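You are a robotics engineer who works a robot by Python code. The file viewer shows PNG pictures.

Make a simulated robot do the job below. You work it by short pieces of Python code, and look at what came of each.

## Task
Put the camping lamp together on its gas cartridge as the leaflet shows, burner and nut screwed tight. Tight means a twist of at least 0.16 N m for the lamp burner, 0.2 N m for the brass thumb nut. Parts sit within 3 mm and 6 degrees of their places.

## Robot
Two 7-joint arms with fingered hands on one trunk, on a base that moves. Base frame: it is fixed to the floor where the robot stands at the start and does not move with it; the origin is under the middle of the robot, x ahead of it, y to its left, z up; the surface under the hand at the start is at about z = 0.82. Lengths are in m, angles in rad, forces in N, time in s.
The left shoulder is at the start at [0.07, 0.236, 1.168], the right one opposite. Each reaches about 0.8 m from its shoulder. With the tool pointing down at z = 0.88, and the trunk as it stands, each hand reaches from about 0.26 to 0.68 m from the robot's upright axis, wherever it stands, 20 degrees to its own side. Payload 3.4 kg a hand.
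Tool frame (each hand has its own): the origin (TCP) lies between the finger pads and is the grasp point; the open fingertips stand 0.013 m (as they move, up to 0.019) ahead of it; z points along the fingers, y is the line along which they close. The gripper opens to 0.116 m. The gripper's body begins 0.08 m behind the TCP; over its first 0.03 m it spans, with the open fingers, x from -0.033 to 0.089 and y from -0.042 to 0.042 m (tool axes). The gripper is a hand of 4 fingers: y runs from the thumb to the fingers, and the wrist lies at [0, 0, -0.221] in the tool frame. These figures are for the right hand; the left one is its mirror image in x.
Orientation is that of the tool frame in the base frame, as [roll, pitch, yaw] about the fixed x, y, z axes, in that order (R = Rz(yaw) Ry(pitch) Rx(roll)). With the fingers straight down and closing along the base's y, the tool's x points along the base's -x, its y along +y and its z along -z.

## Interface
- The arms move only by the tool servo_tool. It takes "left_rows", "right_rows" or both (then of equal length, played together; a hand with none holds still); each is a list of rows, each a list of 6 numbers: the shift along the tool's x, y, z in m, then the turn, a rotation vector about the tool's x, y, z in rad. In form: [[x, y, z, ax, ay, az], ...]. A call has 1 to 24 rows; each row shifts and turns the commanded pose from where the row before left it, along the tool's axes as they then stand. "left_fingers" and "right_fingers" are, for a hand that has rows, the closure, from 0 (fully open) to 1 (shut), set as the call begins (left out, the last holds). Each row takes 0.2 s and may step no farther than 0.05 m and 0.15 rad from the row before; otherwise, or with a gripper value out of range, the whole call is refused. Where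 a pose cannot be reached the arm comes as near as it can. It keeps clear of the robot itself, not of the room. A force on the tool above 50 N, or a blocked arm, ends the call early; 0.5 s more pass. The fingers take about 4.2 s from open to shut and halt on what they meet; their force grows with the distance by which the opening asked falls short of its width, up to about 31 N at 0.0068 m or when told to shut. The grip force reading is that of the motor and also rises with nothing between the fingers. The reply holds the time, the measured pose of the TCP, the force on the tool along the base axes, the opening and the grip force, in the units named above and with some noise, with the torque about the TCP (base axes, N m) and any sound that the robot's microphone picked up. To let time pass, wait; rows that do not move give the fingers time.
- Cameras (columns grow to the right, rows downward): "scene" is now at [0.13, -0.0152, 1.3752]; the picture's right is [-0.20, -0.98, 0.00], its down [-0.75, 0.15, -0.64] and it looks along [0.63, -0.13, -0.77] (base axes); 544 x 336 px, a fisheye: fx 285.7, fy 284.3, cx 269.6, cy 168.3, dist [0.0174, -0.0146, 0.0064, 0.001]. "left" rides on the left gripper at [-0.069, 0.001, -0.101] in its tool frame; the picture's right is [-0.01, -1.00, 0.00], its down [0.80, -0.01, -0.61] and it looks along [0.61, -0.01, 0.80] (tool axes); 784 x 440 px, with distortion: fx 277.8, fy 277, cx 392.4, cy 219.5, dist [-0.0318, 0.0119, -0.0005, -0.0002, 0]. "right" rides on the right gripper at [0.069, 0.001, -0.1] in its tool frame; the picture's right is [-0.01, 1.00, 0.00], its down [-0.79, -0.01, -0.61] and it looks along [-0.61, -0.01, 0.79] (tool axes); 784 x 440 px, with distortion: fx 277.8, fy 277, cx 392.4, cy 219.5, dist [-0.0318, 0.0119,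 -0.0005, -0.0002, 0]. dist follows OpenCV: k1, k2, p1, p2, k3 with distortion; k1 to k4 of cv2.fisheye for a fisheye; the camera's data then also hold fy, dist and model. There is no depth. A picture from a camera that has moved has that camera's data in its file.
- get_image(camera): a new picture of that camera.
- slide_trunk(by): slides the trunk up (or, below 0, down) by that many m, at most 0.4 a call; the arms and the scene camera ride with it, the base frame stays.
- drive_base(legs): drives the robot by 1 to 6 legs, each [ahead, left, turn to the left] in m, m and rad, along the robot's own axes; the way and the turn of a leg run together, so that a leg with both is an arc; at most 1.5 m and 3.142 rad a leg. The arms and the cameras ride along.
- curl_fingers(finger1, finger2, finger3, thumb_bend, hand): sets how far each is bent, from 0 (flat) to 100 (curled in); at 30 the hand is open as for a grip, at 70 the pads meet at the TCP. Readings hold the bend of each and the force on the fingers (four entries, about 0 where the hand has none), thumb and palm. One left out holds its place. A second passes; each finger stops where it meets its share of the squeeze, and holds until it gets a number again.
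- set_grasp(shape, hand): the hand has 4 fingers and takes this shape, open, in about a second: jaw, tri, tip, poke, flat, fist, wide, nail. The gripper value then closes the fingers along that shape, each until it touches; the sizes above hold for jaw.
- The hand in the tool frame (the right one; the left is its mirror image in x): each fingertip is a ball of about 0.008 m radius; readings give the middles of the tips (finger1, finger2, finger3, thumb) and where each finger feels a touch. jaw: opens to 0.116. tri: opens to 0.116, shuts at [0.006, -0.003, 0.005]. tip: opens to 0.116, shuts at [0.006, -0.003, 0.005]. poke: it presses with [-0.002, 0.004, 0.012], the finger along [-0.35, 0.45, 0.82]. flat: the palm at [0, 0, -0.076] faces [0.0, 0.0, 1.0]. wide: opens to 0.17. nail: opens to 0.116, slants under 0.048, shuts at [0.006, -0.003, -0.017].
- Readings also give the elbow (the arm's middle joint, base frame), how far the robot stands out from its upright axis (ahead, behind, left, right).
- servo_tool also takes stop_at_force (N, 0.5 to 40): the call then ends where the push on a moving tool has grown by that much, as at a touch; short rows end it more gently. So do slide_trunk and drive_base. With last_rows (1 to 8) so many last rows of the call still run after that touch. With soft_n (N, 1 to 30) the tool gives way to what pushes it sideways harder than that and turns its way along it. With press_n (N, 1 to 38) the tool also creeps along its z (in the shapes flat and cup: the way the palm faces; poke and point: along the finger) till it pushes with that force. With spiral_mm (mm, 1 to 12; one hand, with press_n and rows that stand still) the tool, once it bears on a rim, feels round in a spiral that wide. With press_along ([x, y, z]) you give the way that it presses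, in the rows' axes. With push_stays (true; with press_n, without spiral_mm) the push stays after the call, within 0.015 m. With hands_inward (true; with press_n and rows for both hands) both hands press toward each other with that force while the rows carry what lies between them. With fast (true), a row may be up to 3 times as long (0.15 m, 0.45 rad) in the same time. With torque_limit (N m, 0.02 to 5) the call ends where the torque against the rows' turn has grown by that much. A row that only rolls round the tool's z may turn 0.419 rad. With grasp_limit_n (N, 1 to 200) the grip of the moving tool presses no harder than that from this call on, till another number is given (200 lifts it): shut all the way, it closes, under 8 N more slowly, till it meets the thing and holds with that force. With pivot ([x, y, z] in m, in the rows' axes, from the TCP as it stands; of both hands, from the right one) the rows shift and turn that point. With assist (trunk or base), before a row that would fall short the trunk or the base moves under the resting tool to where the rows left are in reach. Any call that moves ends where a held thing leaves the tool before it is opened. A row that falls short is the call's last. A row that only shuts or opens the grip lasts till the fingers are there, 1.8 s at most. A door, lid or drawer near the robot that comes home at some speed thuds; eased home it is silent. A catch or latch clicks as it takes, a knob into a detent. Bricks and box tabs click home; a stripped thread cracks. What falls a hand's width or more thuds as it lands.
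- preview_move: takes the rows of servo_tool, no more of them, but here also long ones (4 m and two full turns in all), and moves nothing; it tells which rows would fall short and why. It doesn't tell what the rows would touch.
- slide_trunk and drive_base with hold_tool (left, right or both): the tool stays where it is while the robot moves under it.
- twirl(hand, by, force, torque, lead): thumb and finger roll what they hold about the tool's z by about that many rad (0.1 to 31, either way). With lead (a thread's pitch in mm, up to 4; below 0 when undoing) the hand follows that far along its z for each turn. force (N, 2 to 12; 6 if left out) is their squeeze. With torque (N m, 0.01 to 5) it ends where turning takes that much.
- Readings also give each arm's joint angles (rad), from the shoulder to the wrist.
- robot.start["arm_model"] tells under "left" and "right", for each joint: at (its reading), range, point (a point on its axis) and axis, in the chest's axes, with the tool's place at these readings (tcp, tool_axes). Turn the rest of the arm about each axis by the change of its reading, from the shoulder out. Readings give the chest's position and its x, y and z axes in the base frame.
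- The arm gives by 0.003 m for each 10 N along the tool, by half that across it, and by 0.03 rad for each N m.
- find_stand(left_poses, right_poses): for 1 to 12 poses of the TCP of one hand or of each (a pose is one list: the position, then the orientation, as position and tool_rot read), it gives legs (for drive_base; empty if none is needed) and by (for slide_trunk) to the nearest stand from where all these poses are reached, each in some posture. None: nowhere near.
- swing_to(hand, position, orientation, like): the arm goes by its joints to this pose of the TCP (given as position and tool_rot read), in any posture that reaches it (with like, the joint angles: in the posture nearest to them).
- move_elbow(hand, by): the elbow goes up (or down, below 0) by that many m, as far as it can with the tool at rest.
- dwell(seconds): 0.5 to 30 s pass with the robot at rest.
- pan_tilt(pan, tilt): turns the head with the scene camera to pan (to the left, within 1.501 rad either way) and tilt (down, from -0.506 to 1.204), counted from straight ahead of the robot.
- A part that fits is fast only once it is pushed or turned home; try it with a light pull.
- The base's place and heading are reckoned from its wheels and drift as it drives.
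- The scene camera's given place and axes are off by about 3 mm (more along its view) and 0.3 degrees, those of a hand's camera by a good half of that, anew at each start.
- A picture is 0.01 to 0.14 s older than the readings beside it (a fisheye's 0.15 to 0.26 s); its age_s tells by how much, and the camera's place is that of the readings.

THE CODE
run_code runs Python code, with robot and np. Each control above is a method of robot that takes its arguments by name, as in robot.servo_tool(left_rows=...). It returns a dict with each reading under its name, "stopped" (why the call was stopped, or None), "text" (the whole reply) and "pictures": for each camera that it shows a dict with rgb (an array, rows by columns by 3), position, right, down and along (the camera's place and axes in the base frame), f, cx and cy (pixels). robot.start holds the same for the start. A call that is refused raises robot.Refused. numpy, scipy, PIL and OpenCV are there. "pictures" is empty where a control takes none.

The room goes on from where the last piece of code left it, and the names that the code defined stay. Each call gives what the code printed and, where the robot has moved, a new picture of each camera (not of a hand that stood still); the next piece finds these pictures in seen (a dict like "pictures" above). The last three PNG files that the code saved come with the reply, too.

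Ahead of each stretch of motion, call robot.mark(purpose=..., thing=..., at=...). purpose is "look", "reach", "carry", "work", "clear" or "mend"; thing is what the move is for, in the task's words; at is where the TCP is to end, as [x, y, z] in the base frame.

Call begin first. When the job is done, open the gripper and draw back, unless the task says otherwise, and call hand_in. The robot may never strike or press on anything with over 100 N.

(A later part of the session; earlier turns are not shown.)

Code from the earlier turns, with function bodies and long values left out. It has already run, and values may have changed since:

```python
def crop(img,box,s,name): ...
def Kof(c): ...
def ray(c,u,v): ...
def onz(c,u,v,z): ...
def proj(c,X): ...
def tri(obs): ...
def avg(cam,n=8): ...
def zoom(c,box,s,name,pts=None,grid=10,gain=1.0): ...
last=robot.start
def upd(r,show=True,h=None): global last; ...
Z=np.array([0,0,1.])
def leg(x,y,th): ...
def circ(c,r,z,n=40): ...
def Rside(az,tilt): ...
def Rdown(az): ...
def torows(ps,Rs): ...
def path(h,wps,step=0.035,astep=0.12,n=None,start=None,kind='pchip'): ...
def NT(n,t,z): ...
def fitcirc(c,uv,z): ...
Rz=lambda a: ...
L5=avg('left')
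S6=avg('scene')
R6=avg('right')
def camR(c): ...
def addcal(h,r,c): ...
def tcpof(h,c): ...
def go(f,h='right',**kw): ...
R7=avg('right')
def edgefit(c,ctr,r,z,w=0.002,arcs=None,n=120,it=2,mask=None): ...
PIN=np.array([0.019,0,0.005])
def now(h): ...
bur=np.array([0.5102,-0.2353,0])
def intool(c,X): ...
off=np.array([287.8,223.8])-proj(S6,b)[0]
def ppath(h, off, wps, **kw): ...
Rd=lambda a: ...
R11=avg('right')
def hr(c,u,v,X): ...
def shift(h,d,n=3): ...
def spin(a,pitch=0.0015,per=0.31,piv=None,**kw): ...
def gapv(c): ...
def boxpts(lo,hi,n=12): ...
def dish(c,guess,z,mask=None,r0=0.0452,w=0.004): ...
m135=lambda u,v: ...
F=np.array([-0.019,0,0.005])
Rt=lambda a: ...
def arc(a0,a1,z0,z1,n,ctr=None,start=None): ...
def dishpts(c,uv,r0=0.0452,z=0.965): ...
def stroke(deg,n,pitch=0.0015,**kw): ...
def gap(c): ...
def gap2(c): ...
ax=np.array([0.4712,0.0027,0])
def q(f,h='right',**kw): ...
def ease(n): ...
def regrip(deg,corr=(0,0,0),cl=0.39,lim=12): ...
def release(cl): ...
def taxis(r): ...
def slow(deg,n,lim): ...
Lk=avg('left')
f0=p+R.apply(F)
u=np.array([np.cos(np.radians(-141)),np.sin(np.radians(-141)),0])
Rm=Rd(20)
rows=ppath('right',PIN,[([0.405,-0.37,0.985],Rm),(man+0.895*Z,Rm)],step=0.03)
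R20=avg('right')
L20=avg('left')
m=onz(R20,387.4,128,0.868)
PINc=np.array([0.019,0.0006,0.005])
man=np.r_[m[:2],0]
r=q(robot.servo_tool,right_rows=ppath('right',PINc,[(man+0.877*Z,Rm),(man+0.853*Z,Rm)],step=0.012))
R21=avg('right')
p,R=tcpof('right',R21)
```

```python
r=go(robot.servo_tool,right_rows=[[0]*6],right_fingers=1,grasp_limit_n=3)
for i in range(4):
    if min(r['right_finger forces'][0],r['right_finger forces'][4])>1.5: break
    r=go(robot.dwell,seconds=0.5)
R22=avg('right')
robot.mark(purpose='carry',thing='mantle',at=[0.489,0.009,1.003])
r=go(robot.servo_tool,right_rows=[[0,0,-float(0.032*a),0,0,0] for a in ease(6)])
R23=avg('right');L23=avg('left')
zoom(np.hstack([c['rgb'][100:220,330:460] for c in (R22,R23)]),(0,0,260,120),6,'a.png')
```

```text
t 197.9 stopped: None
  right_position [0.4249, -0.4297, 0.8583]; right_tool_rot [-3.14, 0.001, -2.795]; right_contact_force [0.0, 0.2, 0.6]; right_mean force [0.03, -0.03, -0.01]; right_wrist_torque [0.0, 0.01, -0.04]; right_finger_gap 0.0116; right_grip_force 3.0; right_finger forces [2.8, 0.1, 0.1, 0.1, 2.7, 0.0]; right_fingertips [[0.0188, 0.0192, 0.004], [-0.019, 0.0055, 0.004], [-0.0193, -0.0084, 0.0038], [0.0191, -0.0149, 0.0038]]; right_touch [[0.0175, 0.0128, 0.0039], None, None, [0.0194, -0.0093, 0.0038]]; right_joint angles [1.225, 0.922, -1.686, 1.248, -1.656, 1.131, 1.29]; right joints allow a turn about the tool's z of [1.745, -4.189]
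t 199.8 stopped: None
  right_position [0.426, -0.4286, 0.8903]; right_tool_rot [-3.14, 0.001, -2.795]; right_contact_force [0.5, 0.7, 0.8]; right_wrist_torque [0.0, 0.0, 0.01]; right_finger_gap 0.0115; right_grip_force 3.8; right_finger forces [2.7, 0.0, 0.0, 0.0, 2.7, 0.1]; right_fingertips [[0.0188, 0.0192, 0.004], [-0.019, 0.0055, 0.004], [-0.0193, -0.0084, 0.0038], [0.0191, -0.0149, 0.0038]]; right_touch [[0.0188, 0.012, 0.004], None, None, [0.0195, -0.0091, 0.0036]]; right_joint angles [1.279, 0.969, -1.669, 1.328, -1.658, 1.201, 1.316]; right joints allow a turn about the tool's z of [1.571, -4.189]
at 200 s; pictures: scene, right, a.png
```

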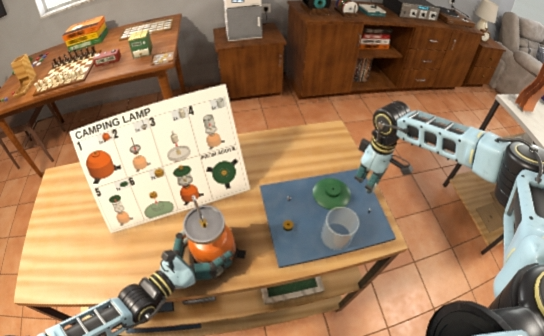

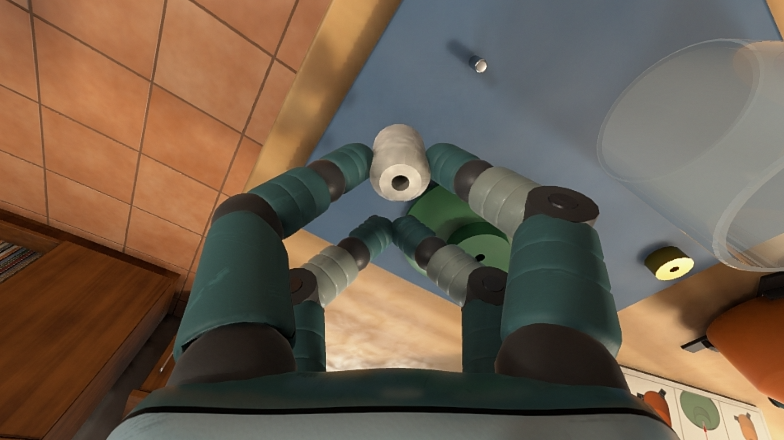

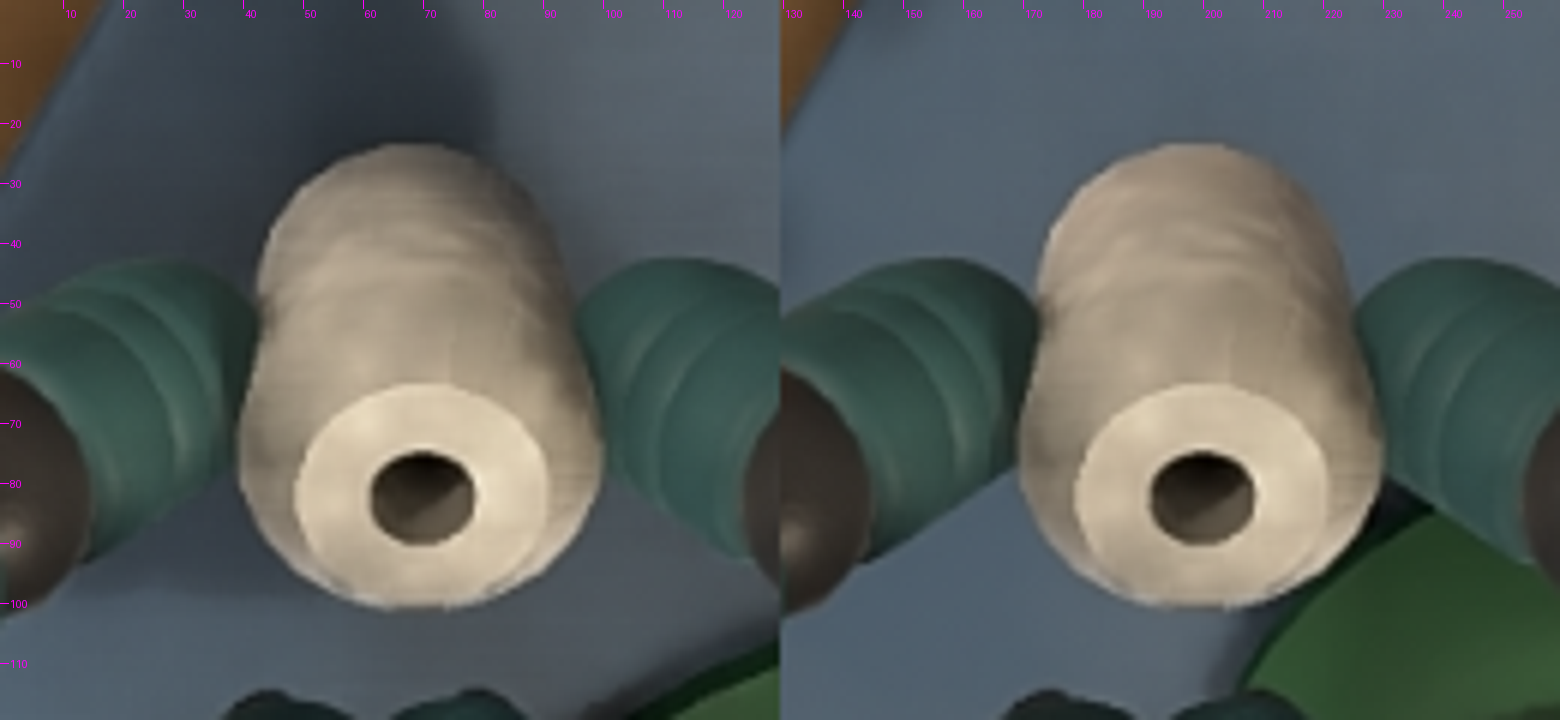

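```python
p,R=tcpof('right',R23);TOP=intool(R23,onz(R23,399.9,182.5,p[2]+0.0105));print(TOP)
MB=np.array([TOP[0],TOP[1]+0.0002,0.0285])
rows=ppath('right',MB,[([0.425,-0.38,0.98],Rm),([0.46,-0.13,1.092],Rm),(ax+1.094*Z,Rm)],step=0.035);print(len(rows))
t=robot.preview_move(right_rows=rows)['text'];print(t);assert t.startswith('every')
r=q(robot.servo_tool,right_rows=rows)
R24=avg('right');S24=avg('scene');p,R=tcpof('right',R24);b=p+R.apply(MB);print(b)
zoom(R24,(300,20,500,220),6,'a.png',proj(R24,np.vstack([circ(b,0.0452,0.963),[b[0],b[1],1.064],b])))
zoom(S24,(160,150,240,250),10,'b.png')
```

```text
[ 0.0173  0.0028 -0.0105]
18
every row is in reach
right fingertips at the last pose, as now bent (base frame): [[0.465, 0.018, 1.118], [0.505, 0.018, 1.118], [0.51, 0.006, 1.118], [0.476, -0.014, 1.118]]
t 204.9 None | p [0.4902, 0.0067, 1.1227] F [-0.1, 0.4, -0.3] T [-0.02, -0.03, 0.01] gap 0.0114 ff [2.7, 0.0, 0.0, 0.1, 2.7, 0.1] 
[0.4725 0.0024 1.0946]
at 205 s; pictures: scene, right, a.png, b.png
```

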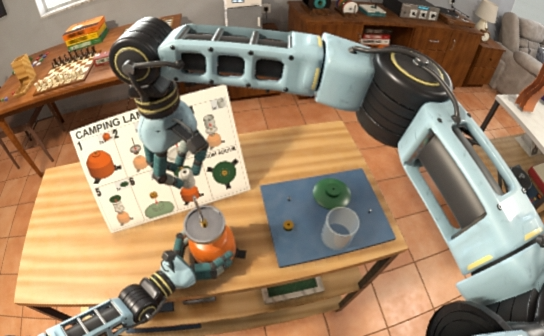

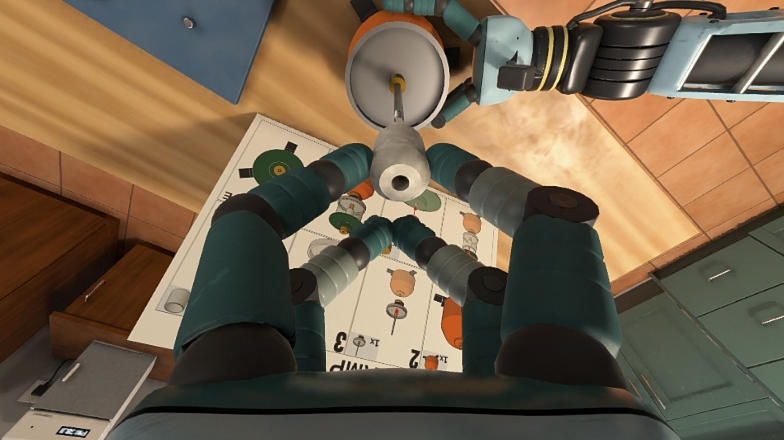

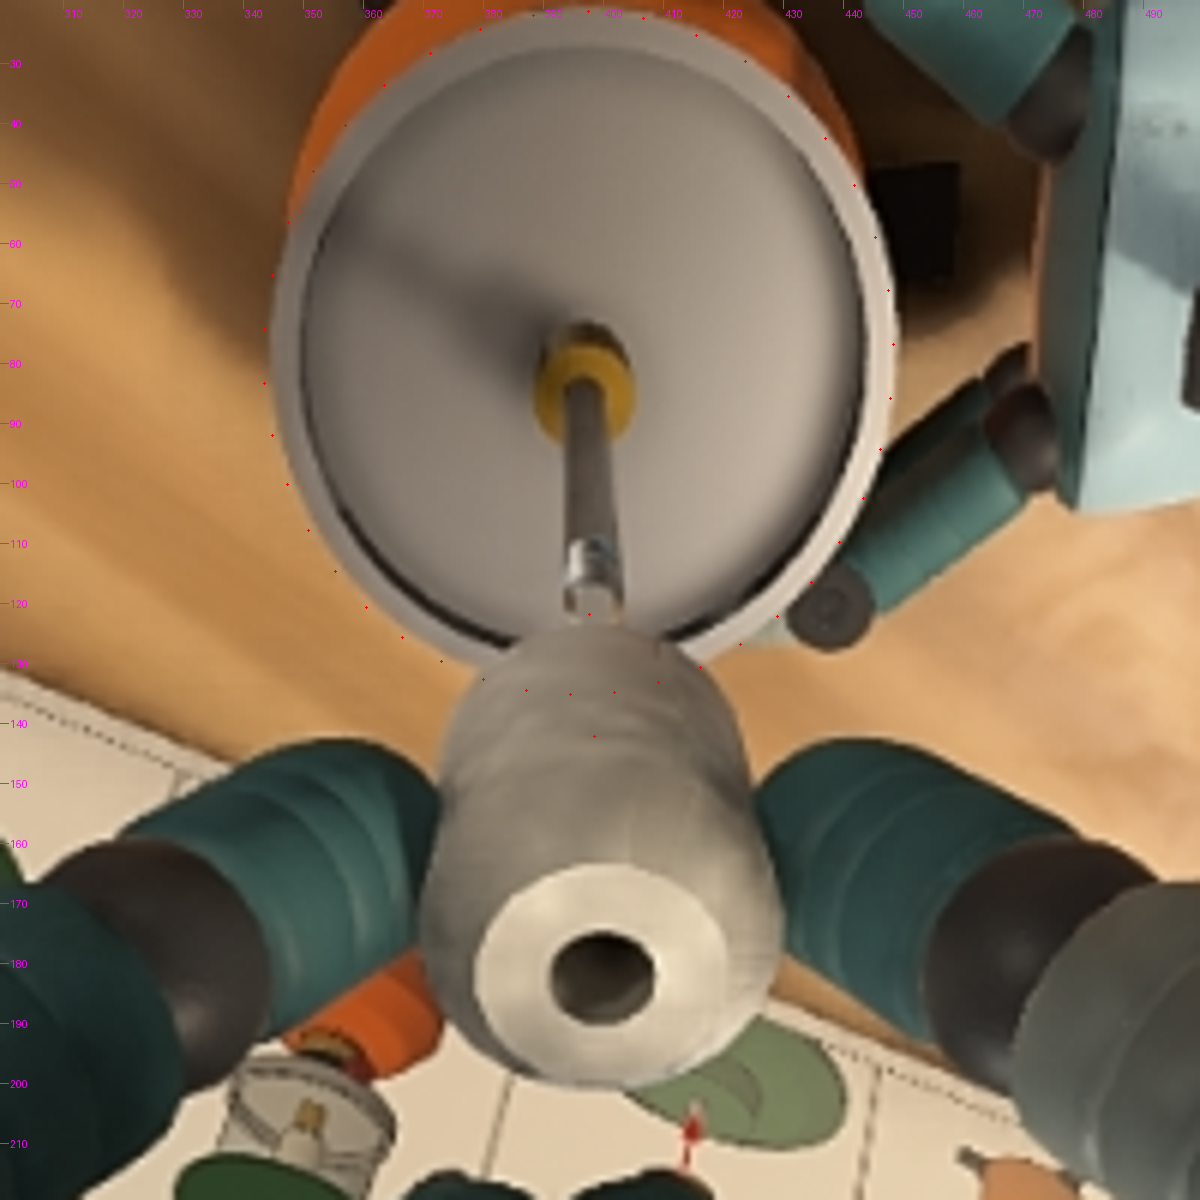

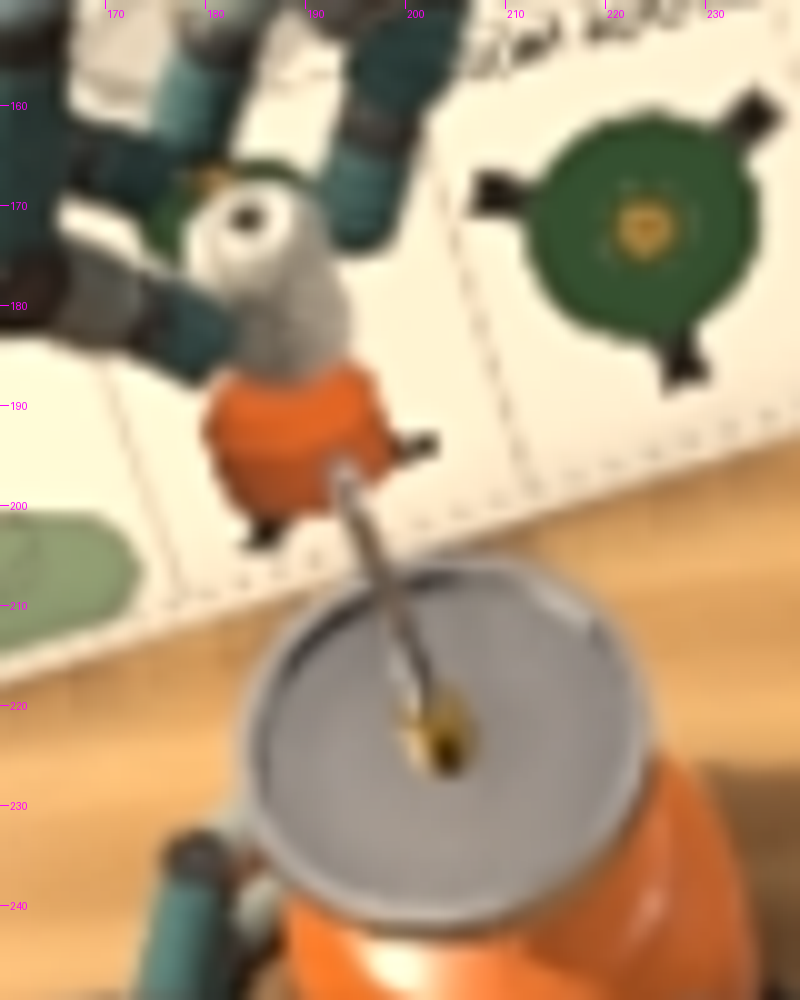

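```python
d=dish(R24,ax,0.963,mask=lambda u,v:v<120);tip=onz(R24,398.5,120.5,d[0][2]+0.1015);print(d,tip,tip-b)
e=tip-b;e[2]=0
rows=shift('right',e+[0,0,-0.012],3)+shift('right',[0,0,-0.012],3)+shift('right',[0,0,-0.020],10)
r=q(robot.servo_tool,right_rows=rows,stop_at_force=2)
R25=avg('right');S25=avg('scene')
zoom(R25,(300,20,500,220),5,'a.png');zoom(S25,(160,150,240,250),8,'b.png')
```

```text
(array([0.4719, 0.003 , 0.9616]), np.float64(9.243409282738008e-05), 88) [0.4719 0.0027 1.0631] [-0.0007  0.0003 -0.0315]
t 208.8 None | p [0.4876, 0.0073, 1.0791] F [-0.1, 1.0, -0.6] T [-0.02, -0.04, 0.0] gap 0.0114 ff [2.7, 0.0, 0.1, 0.0, 2.7, 0.0]
at 209 s; pictures: scene, right, a.png, b.png
```

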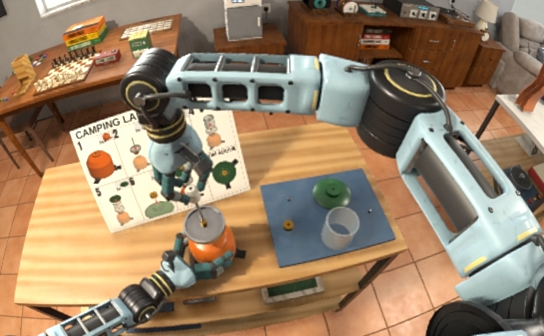

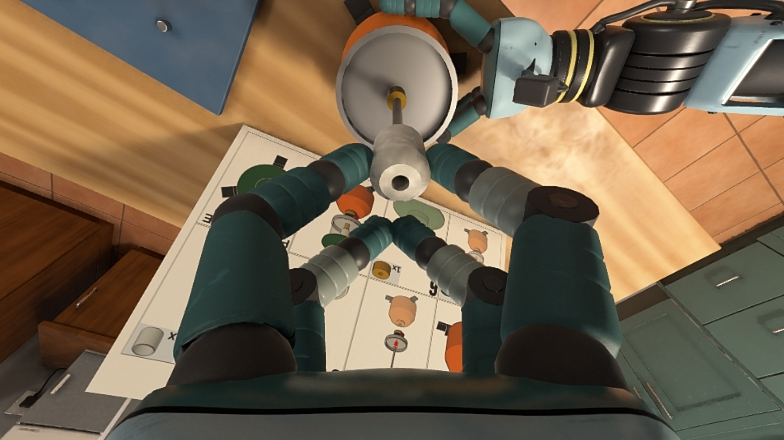

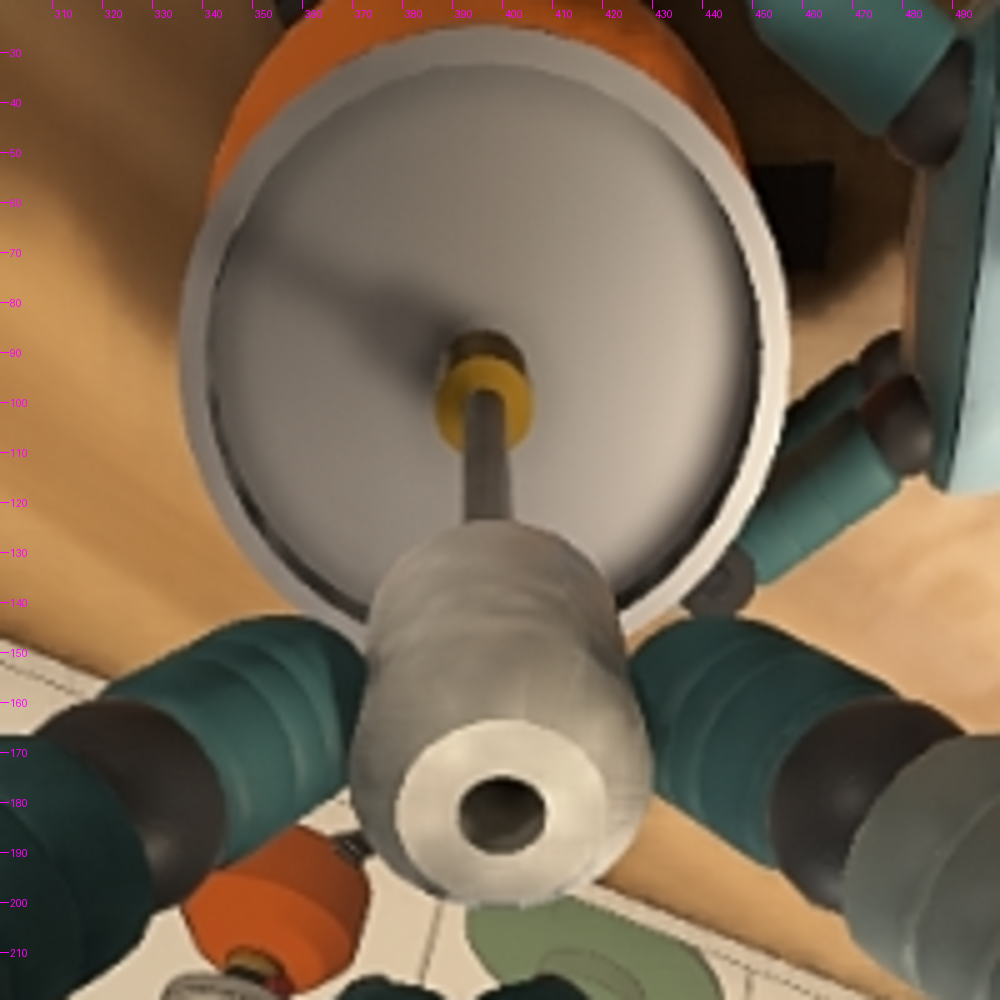

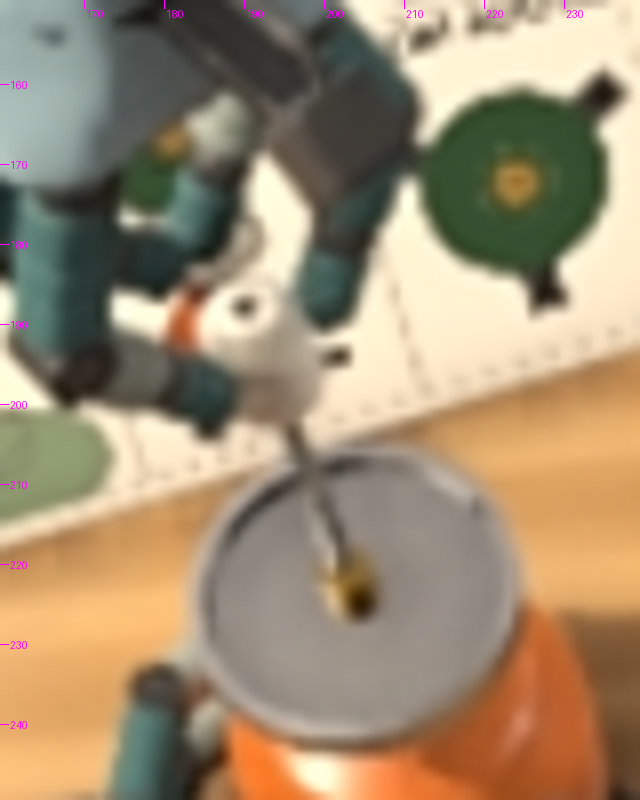

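```python
rows=shift('right',[0,0,-0.072],15)+shift('right',[0,0,-0.011],9)
r=q(robot.servo_tool,right_rows=rows,stop_at_force=2)
R26=avg('right');S26=avg('scene');p,R=tcpof('right',R26)
d=dish(R26,ax,0.962,mask=lambda u,v:v<120);print(d,p+R.apply(MB)-d[0])
zoom(R26,(280,10,520,330),4,'a.png');zoom(S26,(160,170,240,270),8,'b.png')
```

```text
t 214.1 stopped in row 24 (right hand): the force on the tool changed by as much as was asked; the commanded pose now lies on the row's line, as far along as the tool got | p [0.4881, 0.0072, 0.9988] F [-0.6, -0.1, 1.2] T [-0.04, 0.01, -0.01] gap 0.0115 ff [3.2, 0.0, 0.0, 0.0, 3.0, 0.0] 
(array([0.4713, 0.0032, 0.9611]), np.float64(6.05022066628054e-05), 51) [-0.0012  0.0001  0.0089]
at 214 s; pictures: scene, right, a.png, b.png
```

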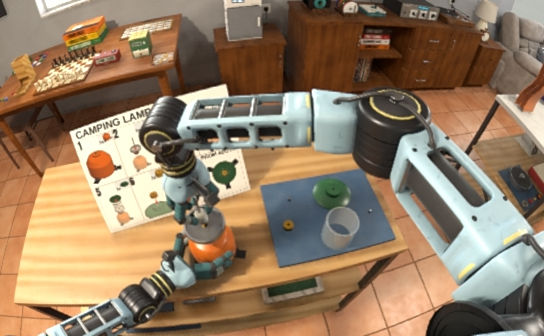

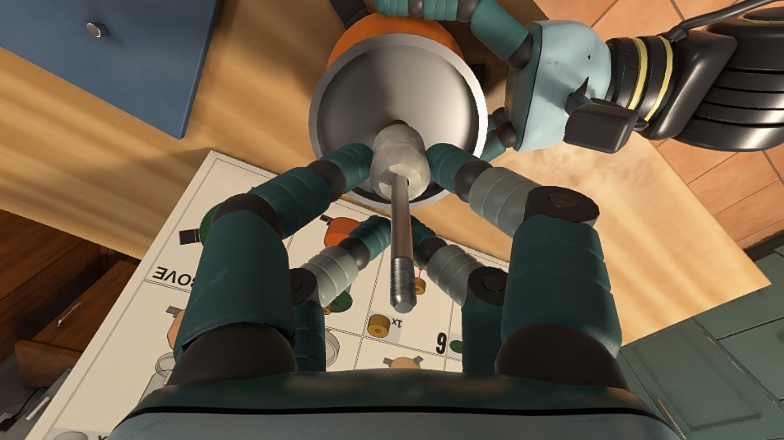

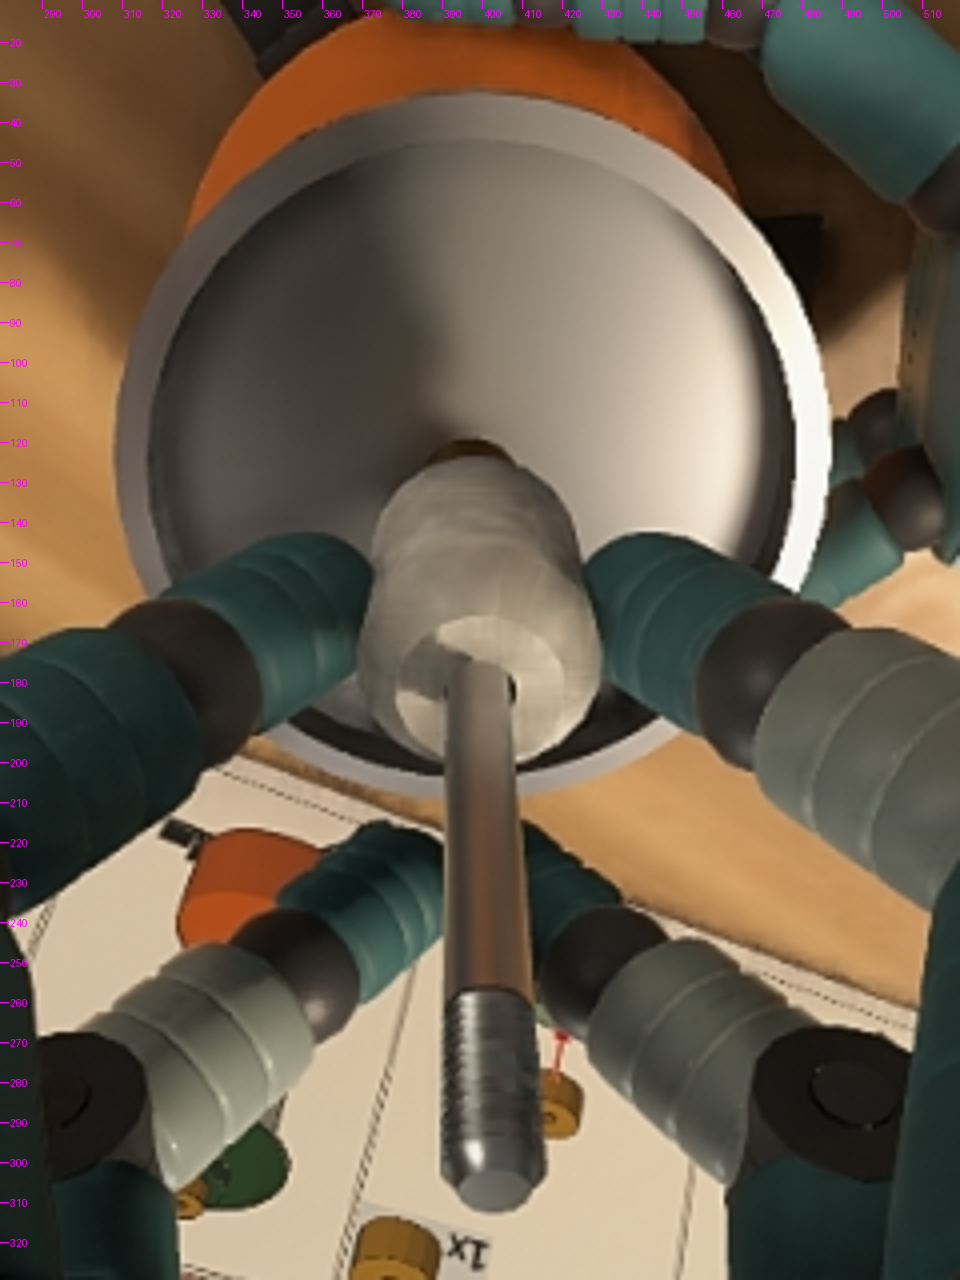

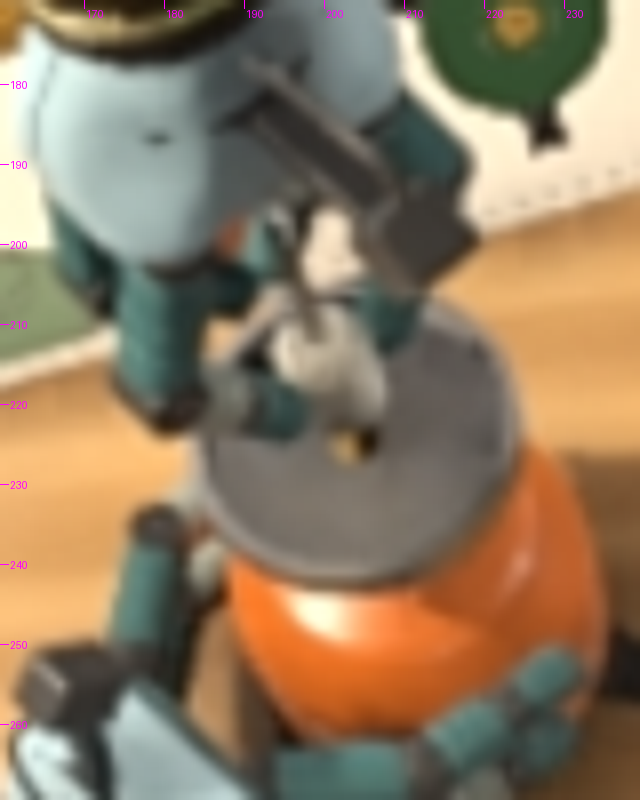

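```python
topS=[(325.5,218),(342,206.2),(359.3,221),(344,235.3),(331,209),(354,211),(355,231.5),(330,229)]
topL=[(586,11.5),(600,5.7),(620,5.2),(650,8.8),(675,15.5),(687.3,23)]
for z in (0.912,0.916,0.92,0.924):
    print(z,fitcirc(S6,np.array(topS)-off,z))
print(fitcirc(L5,[(551.7,94),(560,105),(580,113.5),(605,117.5),(620,114.5),(575,85.5)],0.829))
gl=np.array([0.358,-0.285,0])
zoom(R11,(600,70,784,230),6,'a.png',proj(R11,np.vstack([circ(gl,0.04,0.829),circ(gl,0.04,0.918)])))
zoom(L5,(540,0,700,130),7,'b.png',proj(L5,np.vstack([circ(gl,0.04,0.829),circ(gl,0.04,0.918)])))
print('inner',edgefit(R24,[0.4719,0.003],0.0408,0.9616,w=0.0015,mask=lambda u,v:v<120),edgefit(R7,bur,0.041,0.881,w=0.0015))
```

```text
0.912 (array([ 0.3538, -0.2837,  0.912 ]), np.float64(0.039970891420925324), np.float64(0.0005637358500810003))
0.916 (array([ 0.3525, -0.2815,  0.916 ]), np.float64(0.03969186251048318), np.float64(0.0005598005212846124))
0.92 (array([ 0.3511, -0.2794,  0.92  ]), np.float64(0.03941283360003778), np.float64(0.000555865192488226))
0.924 (array([ 0.3497, -0.2773,  0.924 ]), np.float64(0.03913380468959968), np.float64(0.0005519298636918715))
(array([ 0.3555, -0.2892,  0.829 ]), np.float64(0.0386675109473167), np.float64(0.0002298919275471969))
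inner (array([0.4718, 0.0029, 0.9616]), np.float64(0.041030603422609675), np.float64(7.7044298417598e-05), 94) (array([ 0.5102, -0.2352,  0.881 ]), np.float64(0.041021921385334045), np.float64(6.90877202800394e-05), 116)
at 214 s; pictures: a.png, b.png
```

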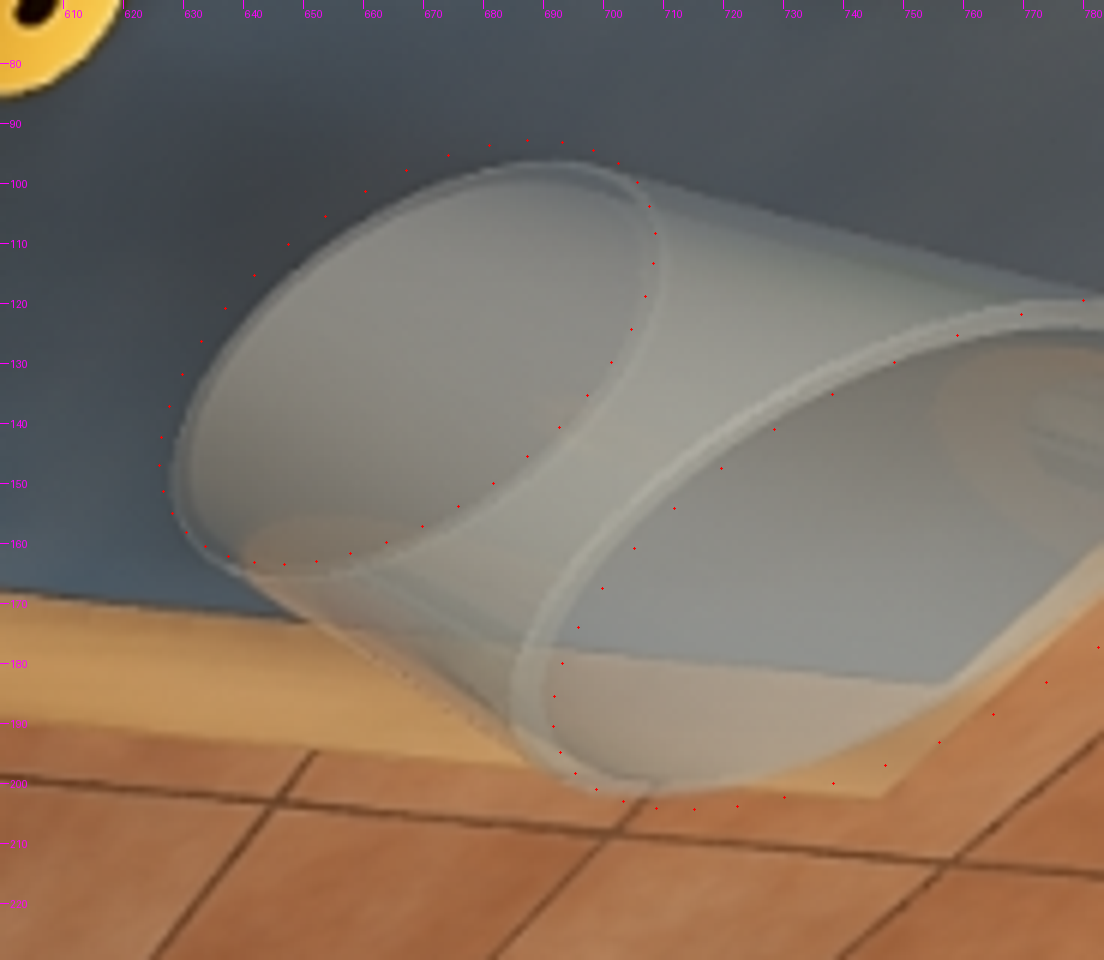

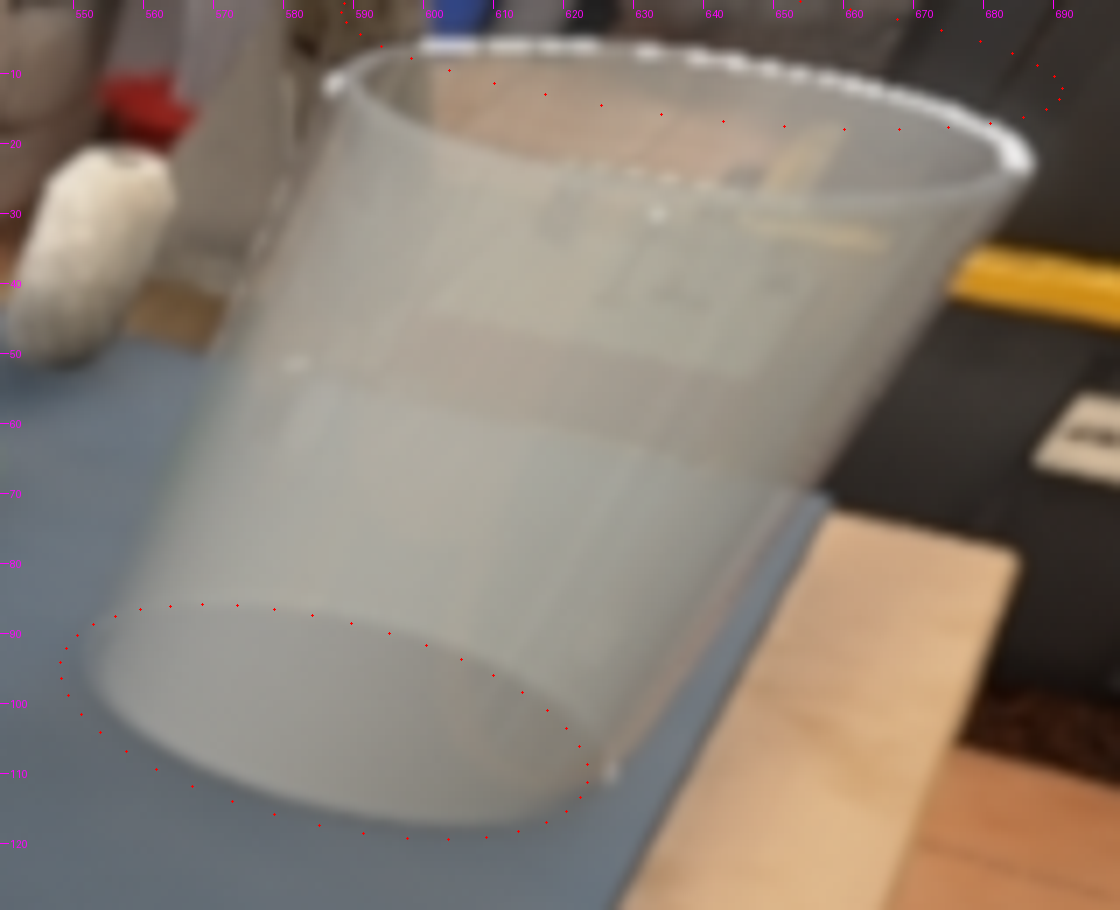

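```python
robot.mark(purpose='clear',thing='mantle',at=[0.488,0.007,1.095])
r=q(robot.servo_tool,right_rows=[[0]*6]*2,right_fingers=0.68)
assert max(r['right_finger forces'])<0.5
R27=avg('right',4)
p,R=now('right');gl=np.array([0.355,-0.287,0]);Rgl=Rd(20)
robot.mark(purpose='reach',thing='glass',at=[0.355,-0.287,0.894])
rows=path('right',[(p+0.06*Z,R),(p+[0,-0.003,0.095],R),([0.44,-0.10,1.085],Rgl),([0.362,-0.27,0.99],Rgl),(gl+0.94*Z,Rgl)],step=0.03);print(len(rows));print(path.pts)
r=q(robot.servo_tool,right_rows=rows,right_fingers=0.22)
R28=avg('right');S28=avg('scene')
e=edgefit(R28,gl,0.0395,0.909,w=0.004,it=3);print(e)
zoom(R28,(250,40,540,280),5,'a.png',proj(R28,np.vstack([circ(e[0],e[1],0.909),circ(e[0],e[1],0.829)])),grid=20)
zoom(S28,(160,170,240,270),8,'b.png')
```

```text
t 216.0 None | p [0.4883, 0.0073, 0.9986] F [-0.18, 0.17, 0.15] T [0.02, -0.01, -0.03] gap 0.0362 ff [0.0, 0.0, 0.0, 0.1, 0.1, 0.0] 
18
[[ 0.4877  0.0064  0.9982]
 [ 0.4877  0.0064  1.0098]
 [ 0.4877  0.0064  1.0328]
 [ 0.4877  0.0064  1.0619]
 [ 0.4877  0.0038  1.0927]
 [ 0.4833 -0.0083  1.0927]
 [ 0.4708 -0.0353  1.091 ]
 [ 0.455  -0.0683  1.0884]
 [ 0.4408 -0.0983  1.0852]
 [ 0.4289 -0.124   1.0803]
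 [ 0.4165 -0.1508  1.0721]
 [ 0.4039 -0.1779  1.061 ]
 [ 0.3918 -0.2039  1.0475]
 [ 0.3808 -0.2279  1.032 ]
 [ 0.3713 -0.2488  1.0148]
 [ 0.364  -0.2654  0.9966]
 [ 0.359  -0.2772  0.9751]
 [ 0.3561 -0.2842  0.9521]
 [ 0.355  -0.287   0.94  ]]
t 220.4 None | p [0.3545, -0.2877, 0.9398] F [0.0, 0.3, 0.9] T [0.01, -0.02, 0.04] gap 0.0913 ff [0.0, 0.0, 0.0, 0.0, 0.0, 0.1] 
(array([ 0.3561, -0.2835,  0.909 ]), np.float64(0.0370189224566398), np.float64(5.0659033648040724e-05), 118)
at 220 s; pictures: scene, right, a.png, b.png
```

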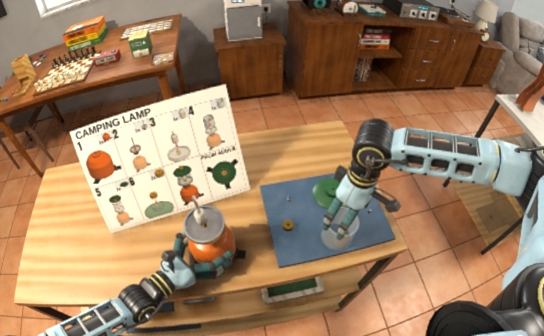

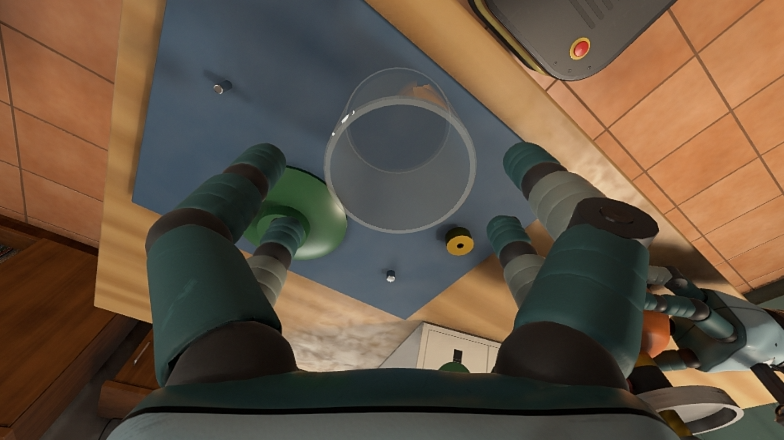

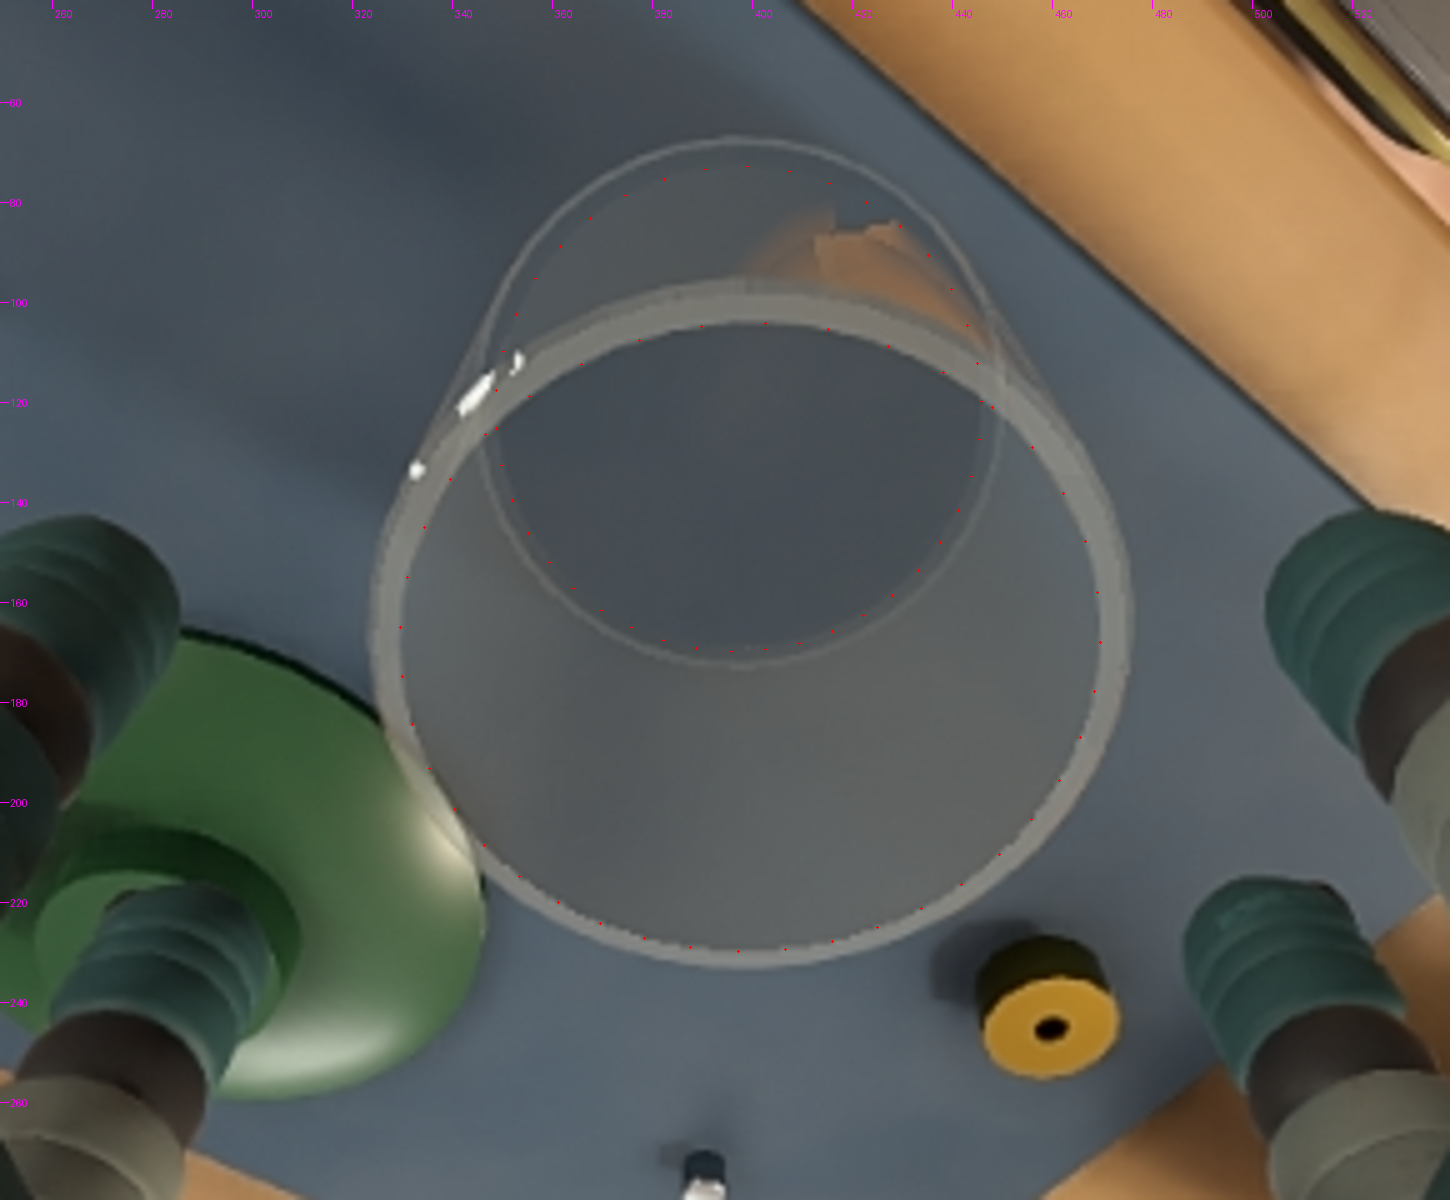

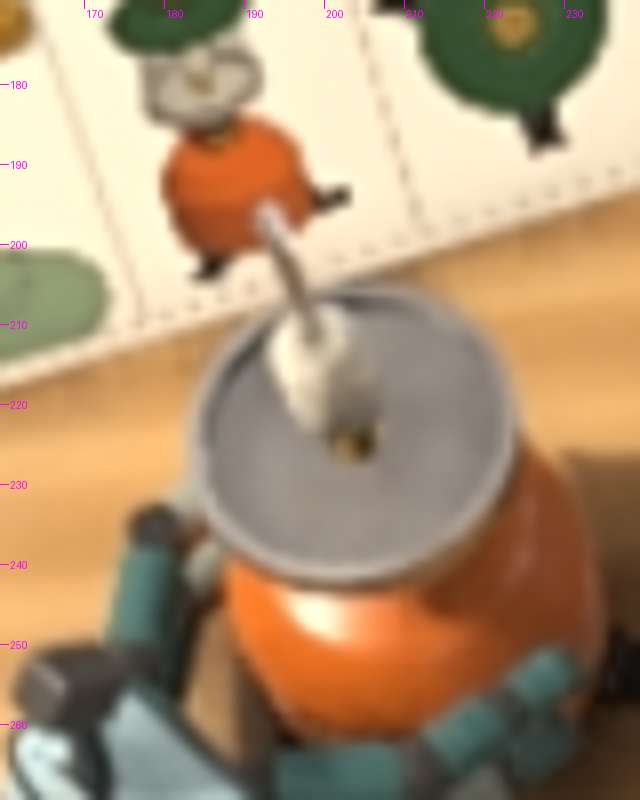

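```python
gl=np.array([0.3558,-0.2836,0]);C0=np.array([0,0.0006,0])
q(robot.set_grasp,shape='jaw',hand='right')
r=q(robot.servo_tool,right_rows=ppath('right',C0,[(gl+0.92*Z,Rgl),(gl+0.892*Z,Rgl)],step=0.012),right_fingers=0.3)
R29=avg('right',4);p,R=tcpof('right',R29);e=edgefit(R29,gl,0.037,0.909,w=0.002,it=3);print(e,intool(R29,e[0]))
assert np.linalg.norm(intool(R29,e[0])[:2]-C0[:2])<0.003
r=go(robot.servo_tool,right_rows=[[0]*6]*2,right_fingers=1,grasp_limit_n=8)
R30=avg('right');p,R=tcpof('right',R30);e=edgefit(R30,gl,0.037,0.909,w=0.002,it=3);print(e,intool(R30,e[0]))
zoom(R30,(250,60,540,330),4,'a.png',proj(R30,np.vstack([circ(e[0],e[1],0.909),circ(e[0],0.04,0.829)])),grid=20)
```

```text
t 221.3 None | p [0.3547, -0.288, 0.9398] F [-0.9, 1.0, -0.4] T [-0.02, 0.03, 0.0] gap 0.116 ff [0.0, 0.0, 0.1, 0.1, 0.1, 0.1] 
t 224.2 None | p [0.3569, -0.2836, 0.8937] F [0.4, 0.3, -0.1] T [0.04, 0.03, 0.01] gap 0.0812 ff [0.0, 0.0, 0.0, 0.1, 0.0, 0.0] 
(array([ 0.357 , -0.2837,  0.909 ]), np.float64(0.03756641572509898), np.float64(3.923820441414927e-05), 120) [-0.      0.0004 -0.0152]
t 226.1 stopped: None
  right_position [0.3557, -0.2829, 0.8933]; right_tool_rot [-3.138, 0.001, -2.797]; right_contact_force [-0.5, 0.4, -0.1]; right_mean force [-0.01, -0.02, -0.13]; right_wrist_torque [0.01, -0.04, 0.01]; right_finger_gap 0.0656; right_grip_force 8.2; right_finger forces [6.7, 6.9, 5.9, 0.0, 7.7, 0.0]; right_fingertips [[0.019, 0.0426, 0.0046], [-0.0188, 0.0398, 0.0049], [-0.0195, -0.04, 0.0049], [0.0193, -0.0407, 0.0034]]; right_touch [[0.0155, 0.0372, 0.0051], [-0.0154, 0.035, 0.005], [-0.0161, -0.0352, 0.0045], [0.0163, -0.0364, 0.004]]; right_joint angles [1.262, 1.061, -1.74, 1.948, -1.895, 1.225, 1.892]; right joints allow a turn about the tool's z of [1.047, -4.887]
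(array([ 0.3547, -0.284 ,  0.909 ]), np.float64(0.03727910312524122), np.float64(3.5871581165594635e-05), 117) [ 0.0004  0.0008 -0.016 ]
at 226 s; pictures: scene, right, a.png
```

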